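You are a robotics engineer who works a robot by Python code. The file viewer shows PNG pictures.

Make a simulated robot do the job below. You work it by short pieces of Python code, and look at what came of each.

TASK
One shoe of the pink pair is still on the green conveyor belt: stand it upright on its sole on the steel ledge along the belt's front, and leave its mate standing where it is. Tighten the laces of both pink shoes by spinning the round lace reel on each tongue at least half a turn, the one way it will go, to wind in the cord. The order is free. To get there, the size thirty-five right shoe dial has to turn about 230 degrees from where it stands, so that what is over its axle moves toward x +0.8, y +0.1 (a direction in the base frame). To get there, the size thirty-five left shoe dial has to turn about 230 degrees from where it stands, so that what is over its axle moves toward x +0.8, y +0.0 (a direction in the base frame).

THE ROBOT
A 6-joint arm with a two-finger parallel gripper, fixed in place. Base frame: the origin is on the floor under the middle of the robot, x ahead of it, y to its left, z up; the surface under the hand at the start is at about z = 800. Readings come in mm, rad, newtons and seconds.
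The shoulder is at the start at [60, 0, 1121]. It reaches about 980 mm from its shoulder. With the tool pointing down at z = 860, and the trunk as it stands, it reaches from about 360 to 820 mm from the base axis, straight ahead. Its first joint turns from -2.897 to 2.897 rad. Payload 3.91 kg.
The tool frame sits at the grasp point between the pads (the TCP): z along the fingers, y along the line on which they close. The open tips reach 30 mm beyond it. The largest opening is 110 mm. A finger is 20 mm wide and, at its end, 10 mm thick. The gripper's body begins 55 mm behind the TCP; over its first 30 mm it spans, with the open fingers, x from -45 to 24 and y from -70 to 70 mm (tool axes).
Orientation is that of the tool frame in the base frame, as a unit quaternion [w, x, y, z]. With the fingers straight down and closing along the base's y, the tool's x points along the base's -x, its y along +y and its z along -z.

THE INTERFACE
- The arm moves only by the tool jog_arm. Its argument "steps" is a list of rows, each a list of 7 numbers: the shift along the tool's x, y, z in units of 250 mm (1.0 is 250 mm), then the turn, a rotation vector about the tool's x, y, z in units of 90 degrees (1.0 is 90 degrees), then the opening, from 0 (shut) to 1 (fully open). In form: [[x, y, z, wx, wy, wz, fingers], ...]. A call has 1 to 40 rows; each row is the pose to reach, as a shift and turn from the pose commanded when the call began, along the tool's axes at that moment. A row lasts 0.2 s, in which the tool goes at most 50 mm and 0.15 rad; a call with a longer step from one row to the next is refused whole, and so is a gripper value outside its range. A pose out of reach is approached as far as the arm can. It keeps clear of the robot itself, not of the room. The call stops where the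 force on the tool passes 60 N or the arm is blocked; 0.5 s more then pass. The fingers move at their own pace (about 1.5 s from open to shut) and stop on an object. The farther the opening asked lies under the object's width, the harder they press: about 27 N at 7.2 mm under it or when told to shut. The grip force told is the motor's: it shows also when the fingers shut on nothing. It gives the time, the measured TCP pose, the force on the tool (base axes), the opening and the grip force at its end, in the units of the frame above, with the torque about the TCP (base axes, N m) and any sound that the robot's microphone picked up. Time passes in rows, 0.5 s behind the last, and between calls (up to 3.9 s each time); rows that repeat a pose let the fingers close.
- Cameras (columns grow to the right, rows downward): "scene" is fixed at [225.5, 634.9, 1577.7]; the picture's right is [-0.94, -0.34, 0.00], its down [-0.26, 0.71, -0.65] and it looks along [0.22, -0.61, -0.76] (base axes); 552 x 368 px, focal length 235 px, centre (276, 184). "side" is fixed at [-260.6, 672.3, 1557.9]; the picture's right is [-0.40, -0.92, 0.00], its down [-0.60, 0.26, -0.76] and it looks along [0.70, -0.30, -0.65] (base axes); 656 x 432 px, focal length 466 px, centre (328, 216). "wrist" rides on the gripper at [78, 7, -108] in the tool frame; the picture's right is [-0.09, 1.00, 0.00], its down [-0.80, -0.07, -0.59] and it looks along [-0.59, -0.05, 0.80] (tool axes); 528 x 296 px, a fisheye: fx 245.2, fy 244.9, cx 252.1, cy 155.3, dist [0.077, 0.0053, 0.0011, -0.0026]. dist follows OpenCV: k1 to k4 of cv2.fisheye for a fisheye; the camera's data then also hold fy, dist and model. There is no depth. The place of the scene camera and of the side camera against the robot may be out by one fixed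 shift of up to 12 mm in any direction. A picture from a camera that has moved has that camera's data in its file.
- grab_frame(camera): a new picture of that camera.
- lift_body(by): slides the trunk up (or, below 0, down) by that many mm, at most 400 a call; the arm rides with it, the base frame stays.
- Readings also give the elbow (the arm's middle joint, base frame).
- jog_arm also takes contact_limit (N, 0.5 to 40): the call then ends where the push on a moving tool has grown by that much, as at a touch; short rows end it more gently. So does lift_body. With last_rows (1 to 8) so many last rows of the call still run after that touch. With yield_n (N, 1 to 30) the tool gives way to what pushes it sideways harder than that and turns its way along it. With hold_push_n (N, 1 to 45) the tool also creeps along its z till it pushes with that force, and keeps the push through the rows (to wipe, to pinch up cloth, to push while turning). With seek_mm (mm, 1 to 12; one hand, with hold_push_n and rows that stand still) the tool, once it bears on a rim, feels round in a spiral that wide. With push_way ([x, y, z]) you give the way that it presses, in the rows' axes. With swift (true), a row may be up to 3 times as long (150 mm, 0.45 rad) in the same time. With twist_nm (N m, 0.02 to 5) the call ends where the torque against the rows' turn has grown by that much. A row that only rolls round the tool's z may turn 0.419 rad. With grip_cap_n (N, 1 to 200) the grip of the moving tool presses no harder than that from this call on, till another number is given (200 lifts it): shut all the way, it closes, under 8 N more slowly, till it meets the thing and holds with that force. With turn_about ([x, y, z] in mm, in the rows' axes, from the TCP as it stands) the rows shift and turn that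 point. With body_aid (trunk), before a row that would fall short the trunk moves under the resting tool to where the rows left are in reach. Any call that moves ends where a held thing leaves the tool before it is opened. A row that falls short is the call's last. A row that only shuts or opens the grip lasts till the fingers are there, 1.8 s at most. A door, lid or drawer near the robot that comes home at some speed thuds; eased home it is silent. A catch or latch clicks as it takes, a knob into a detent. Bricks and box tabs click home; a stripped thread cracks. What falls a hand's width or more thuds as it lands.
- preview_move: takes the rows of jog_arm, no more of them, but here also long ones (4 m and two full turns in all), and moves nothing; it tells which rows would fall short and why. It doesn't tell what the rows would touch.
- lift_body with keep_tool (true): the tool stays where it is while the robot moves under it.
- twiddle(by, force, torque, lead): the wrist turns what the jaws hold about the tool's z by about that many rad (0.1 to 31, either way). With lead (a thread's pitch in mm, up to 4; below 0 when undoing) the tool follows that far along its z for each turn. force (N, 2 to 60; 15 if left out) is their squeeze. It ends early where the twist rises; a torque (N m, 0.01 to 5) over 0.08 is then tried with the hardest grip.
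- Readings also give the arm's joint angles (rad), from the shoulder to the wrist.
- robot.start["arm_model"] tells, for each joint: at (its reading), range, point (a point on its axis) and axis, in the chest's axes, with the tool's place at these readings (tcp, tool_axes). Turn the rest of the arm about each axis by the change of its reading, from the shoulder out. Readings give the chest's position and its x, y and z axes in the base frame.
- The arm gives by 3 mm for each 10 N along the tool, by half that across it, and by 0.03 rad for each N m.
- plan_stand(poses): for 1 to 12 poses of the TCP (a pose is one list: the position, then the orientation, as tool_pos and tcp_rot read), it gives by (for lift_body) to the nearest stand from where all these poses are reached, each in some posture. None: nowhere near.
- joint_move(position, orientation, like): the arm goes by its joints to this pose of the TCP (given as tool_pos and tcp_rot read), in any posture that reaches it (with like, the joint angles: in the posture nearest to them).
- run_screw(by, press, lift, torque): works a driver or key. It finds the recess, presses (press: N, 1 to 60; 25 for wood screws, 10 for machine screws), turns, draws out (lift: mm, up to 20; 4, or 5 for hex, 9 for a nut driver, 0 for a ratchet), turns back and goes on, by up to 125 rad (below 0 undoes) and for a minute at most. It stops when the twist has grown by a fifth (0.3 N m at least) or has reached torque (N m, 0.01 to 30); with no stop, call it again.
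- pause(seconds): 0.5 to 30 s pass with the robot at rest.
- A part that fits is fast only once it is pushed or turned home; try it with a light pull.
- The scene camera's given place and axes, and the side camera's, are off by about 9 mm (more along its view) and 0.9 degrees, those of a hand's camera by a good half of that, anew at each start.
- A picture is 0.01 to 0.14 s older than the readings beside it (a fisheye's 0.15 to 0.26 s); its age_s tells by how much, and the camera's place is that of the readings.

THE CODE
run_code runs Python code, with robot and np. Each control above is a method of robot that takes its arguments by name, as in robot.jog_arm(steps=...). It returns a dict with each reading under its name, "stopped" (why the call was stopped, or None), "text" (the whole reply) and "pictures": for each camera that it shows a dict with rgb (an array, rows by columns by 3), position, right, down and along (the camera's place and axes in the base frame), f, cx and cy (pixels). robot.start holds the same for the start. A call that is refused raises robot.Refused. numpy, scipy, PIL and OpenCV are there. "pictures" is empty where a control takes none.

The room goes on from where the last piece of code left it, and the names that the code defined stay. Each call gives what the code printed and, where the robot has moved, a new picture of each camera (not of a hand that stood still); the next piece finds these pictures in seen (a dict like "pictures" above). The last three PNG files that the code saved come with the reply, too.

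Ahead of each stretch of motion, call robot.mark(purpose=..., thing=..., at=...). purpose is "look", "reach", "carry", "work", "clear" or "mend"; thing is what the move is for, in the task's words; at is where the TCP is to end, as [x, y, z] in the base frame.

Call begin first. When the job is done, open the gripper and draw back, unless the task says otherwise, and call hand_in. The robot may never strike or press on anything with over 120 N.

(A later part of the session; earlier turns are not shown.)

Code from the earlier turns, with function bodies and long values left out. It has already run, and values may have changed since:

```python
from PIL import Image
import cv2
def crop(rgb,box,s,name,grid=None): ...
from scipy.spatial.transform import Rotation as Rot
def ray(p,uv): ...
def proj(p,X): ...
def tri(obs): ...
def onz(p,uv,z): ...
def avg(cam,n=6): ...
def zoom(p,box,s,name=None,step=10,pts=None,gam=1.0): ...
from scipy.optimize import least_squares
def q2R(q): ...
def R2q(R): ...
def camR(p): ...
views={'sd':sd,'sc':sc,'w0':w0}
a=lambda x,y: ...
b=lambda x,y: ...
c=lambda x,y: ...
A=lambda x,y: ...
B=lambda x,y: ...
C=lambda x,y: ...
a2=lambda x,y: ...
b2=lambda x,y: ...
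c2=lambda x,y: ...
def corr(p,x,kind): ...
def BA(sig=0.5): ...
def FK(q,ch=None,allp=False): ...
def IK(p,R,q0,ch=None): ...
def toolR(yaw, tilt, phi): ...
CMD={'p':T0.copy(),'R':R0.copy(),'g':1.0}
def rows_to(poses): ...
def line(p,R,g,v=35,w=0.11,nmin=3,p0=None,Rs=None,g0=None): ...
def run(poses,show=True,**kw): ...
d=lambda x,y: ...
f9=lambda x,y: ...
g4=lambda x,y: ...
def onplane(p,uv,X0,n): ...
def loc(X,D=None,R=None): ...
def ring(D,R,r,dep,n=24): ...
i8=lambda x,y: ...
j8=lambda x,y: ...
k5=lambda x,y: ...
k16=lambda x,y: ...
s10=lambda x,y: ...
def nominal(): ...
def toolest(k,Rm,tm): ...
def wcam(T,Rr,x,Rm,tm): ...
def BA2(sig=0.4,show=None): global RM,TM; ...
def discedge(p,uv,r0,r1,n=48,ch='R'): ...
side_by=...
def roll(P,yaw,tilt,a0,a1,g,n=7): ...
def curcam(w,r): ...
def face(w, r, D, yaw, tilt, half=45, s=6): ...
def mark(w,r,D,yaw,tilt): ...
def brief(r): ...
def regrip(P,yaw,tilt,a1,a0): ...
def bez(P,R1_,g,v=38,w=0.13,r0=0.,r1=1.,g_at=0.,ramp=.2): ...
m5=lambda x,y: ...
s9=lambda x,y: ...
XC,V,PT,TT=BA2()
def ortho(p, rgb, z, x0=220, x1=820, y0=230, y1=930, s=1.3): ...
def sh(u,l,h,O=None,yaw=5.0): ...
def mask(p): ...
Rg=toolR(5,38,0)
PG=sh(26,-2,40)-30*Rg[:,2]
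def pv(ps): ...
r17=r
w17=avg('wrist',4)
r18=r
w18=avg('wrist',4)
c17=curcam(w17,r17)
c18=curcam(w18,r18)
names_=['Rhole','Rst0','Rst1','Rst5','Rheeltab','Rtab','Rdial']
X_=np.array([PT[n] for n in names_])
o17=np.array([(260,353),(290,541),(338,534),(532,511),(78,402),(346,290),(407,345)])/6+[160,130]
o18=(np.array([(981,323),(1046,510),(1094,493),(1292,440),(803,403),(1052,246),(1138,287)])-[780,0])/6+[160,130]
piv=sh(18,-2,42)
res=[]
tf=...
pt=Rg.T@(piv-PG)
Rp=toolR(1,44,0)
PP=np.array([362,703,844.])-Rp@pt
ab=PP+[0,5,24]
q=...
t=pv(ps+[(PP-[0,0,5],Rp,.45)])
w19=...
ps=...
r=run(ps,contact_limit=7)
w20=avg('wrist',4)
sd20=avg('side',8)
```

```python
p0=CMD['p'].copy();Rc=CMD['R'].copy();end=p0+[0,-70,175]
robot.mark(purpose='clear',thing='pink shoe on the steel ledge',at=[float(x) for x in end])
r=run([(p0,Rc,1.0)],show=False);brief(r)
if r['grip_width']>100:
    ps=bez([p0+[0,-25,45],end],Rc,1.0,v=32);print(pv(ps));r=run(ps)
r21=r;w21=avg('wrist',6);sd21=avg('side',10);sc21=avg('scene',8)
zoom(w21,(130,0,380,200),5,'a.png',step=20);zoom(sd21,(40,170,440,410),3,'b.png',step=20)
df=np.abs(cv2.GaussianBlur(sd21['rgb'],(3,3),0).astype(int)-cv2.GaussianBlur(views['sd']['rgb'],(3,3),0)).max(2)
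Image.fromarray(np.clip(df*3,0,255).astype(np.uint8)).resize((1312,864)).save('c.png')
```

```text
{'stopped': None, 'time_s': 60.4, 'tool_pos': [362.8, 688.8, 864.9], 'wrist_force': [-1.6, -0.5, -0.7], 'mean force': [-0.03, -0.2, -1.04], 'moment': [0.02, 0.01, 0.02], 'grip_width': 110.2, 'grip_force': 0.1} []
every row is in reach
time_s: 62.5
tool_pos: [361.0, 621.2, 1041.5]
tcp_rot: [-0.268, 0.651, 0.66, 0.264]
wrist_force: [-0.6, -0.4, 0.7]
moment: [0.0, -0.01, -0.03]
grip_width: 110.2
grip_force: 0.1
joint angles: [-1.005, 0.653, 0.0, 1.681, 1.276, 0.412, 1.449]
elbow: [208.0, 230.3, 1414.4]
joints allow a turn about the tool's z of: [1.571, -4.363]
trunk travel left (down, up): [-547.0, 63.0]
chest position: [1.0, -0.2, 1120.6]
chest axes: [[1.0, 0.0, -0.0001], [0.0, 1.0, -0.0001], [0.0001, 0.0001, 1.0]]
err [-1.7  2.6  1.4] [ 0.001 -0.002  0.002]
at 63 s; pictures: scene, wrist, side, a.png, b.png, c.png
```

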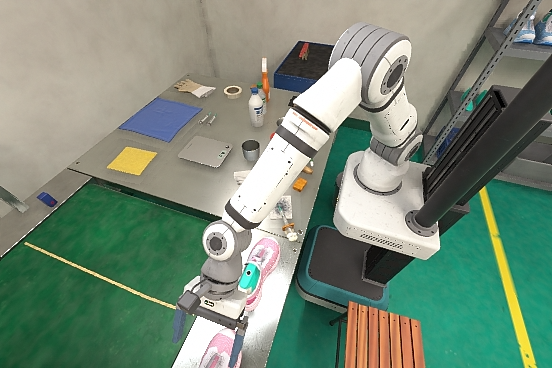

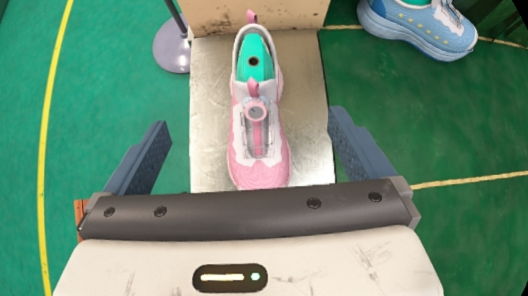

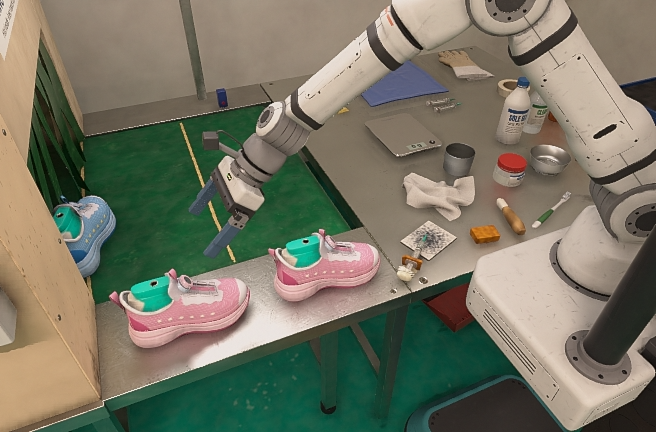

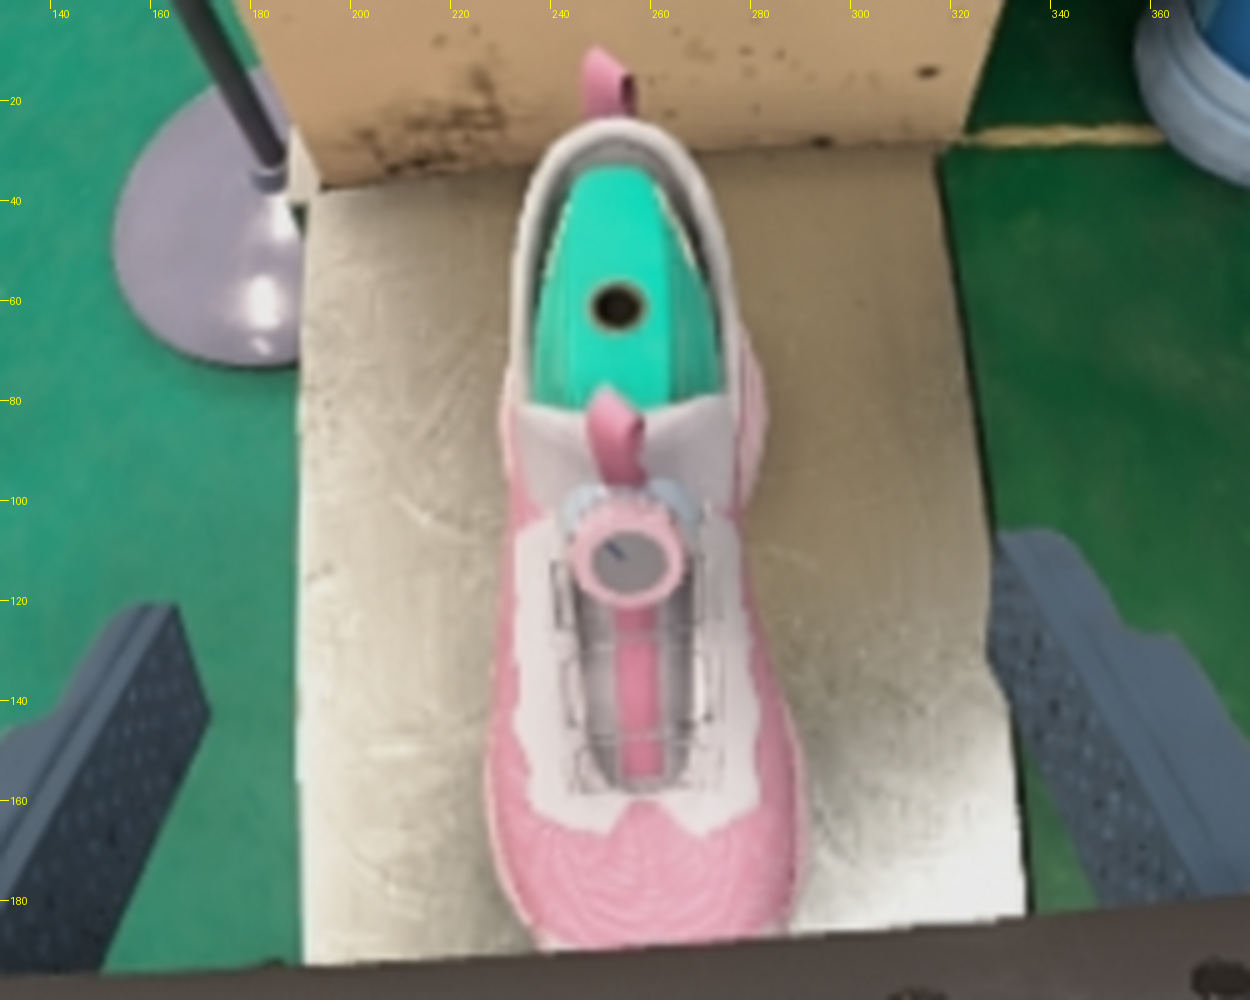

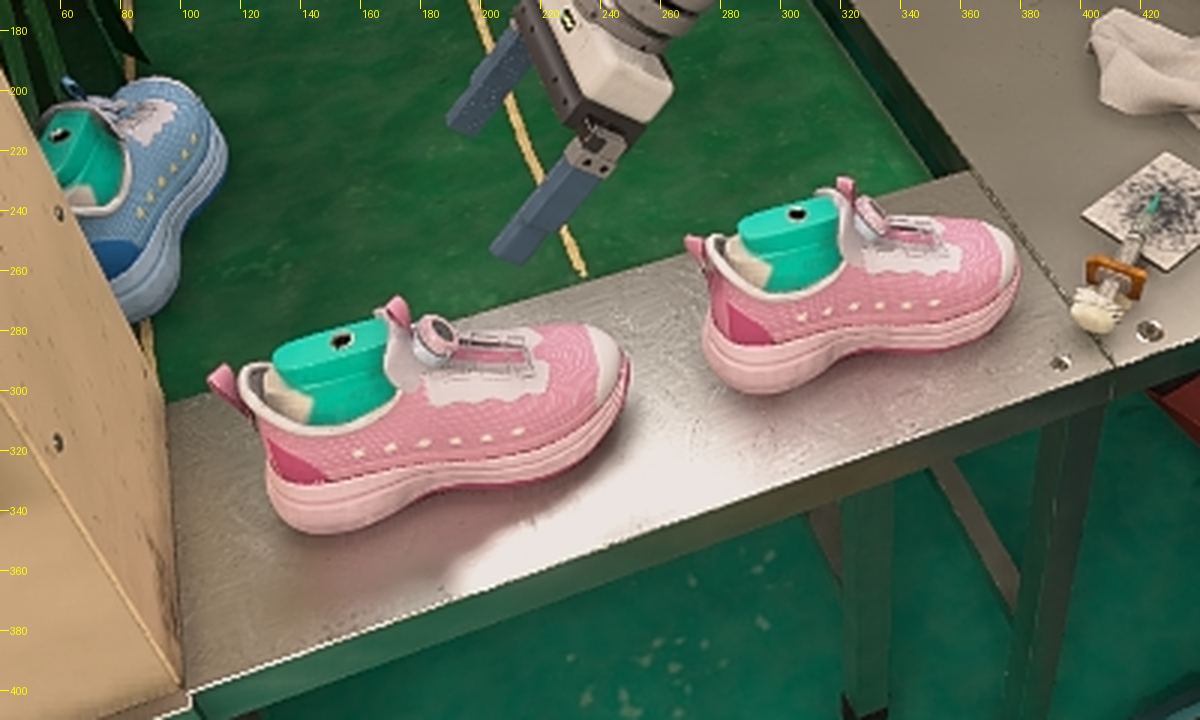

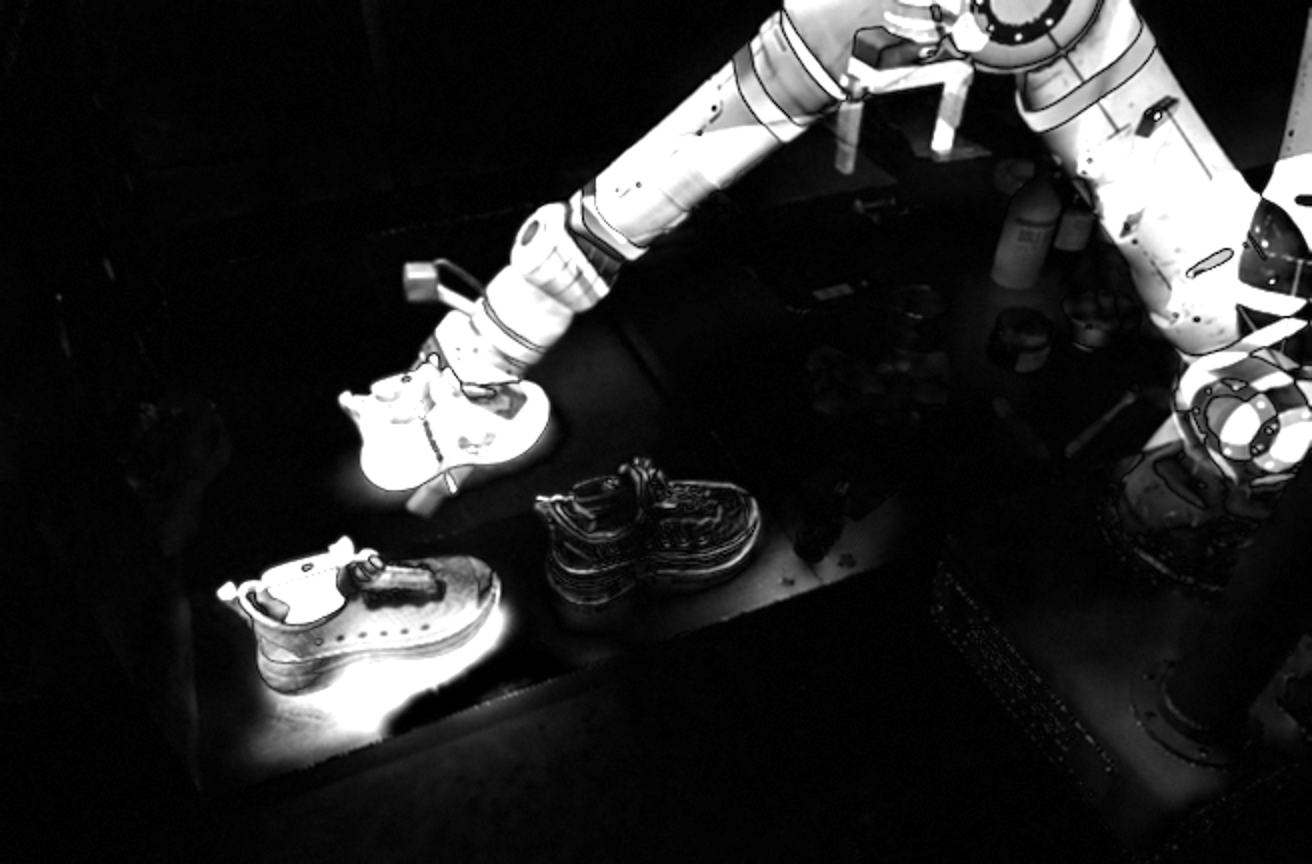

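```python
cw=curcam(w21,r21)
D,e=tri([(cw,(130+629/5,563/5)),(V['sd'],(40+441/3,170+331/3))]);H,e2=tri([(cw,(130+617/5,306/5)),(V['sd'],(40+342/3,170+341/3))])
yw=np.degrees(np.arctan2(D[0]-H[0],H[1]-D[1]));print(D,e,H,e2,yw,mark(w21,r21,D,yw,52.3))
print('mate hole',onz(V['sd'],(40+797/3,170+214/3),PT['Lhole'][2]),PT['Lhole'])
```

```text
[364.269 683.474 912.12 ] [0.1, 0.1] [365.033 740.06  927.572] [0.5, 0.5] -0.7739642970802468 {'right': np.float64(0.0), 'down': np.float64(0.5), 'angle_cw': 323}
mate hole [361.348 447.104 926.87 ] [359.612 448.466 926.87 ]
at 63 s; pictures: none, as the robot has not moved
```

Request:
hand_in()

```text
Handed in.
```

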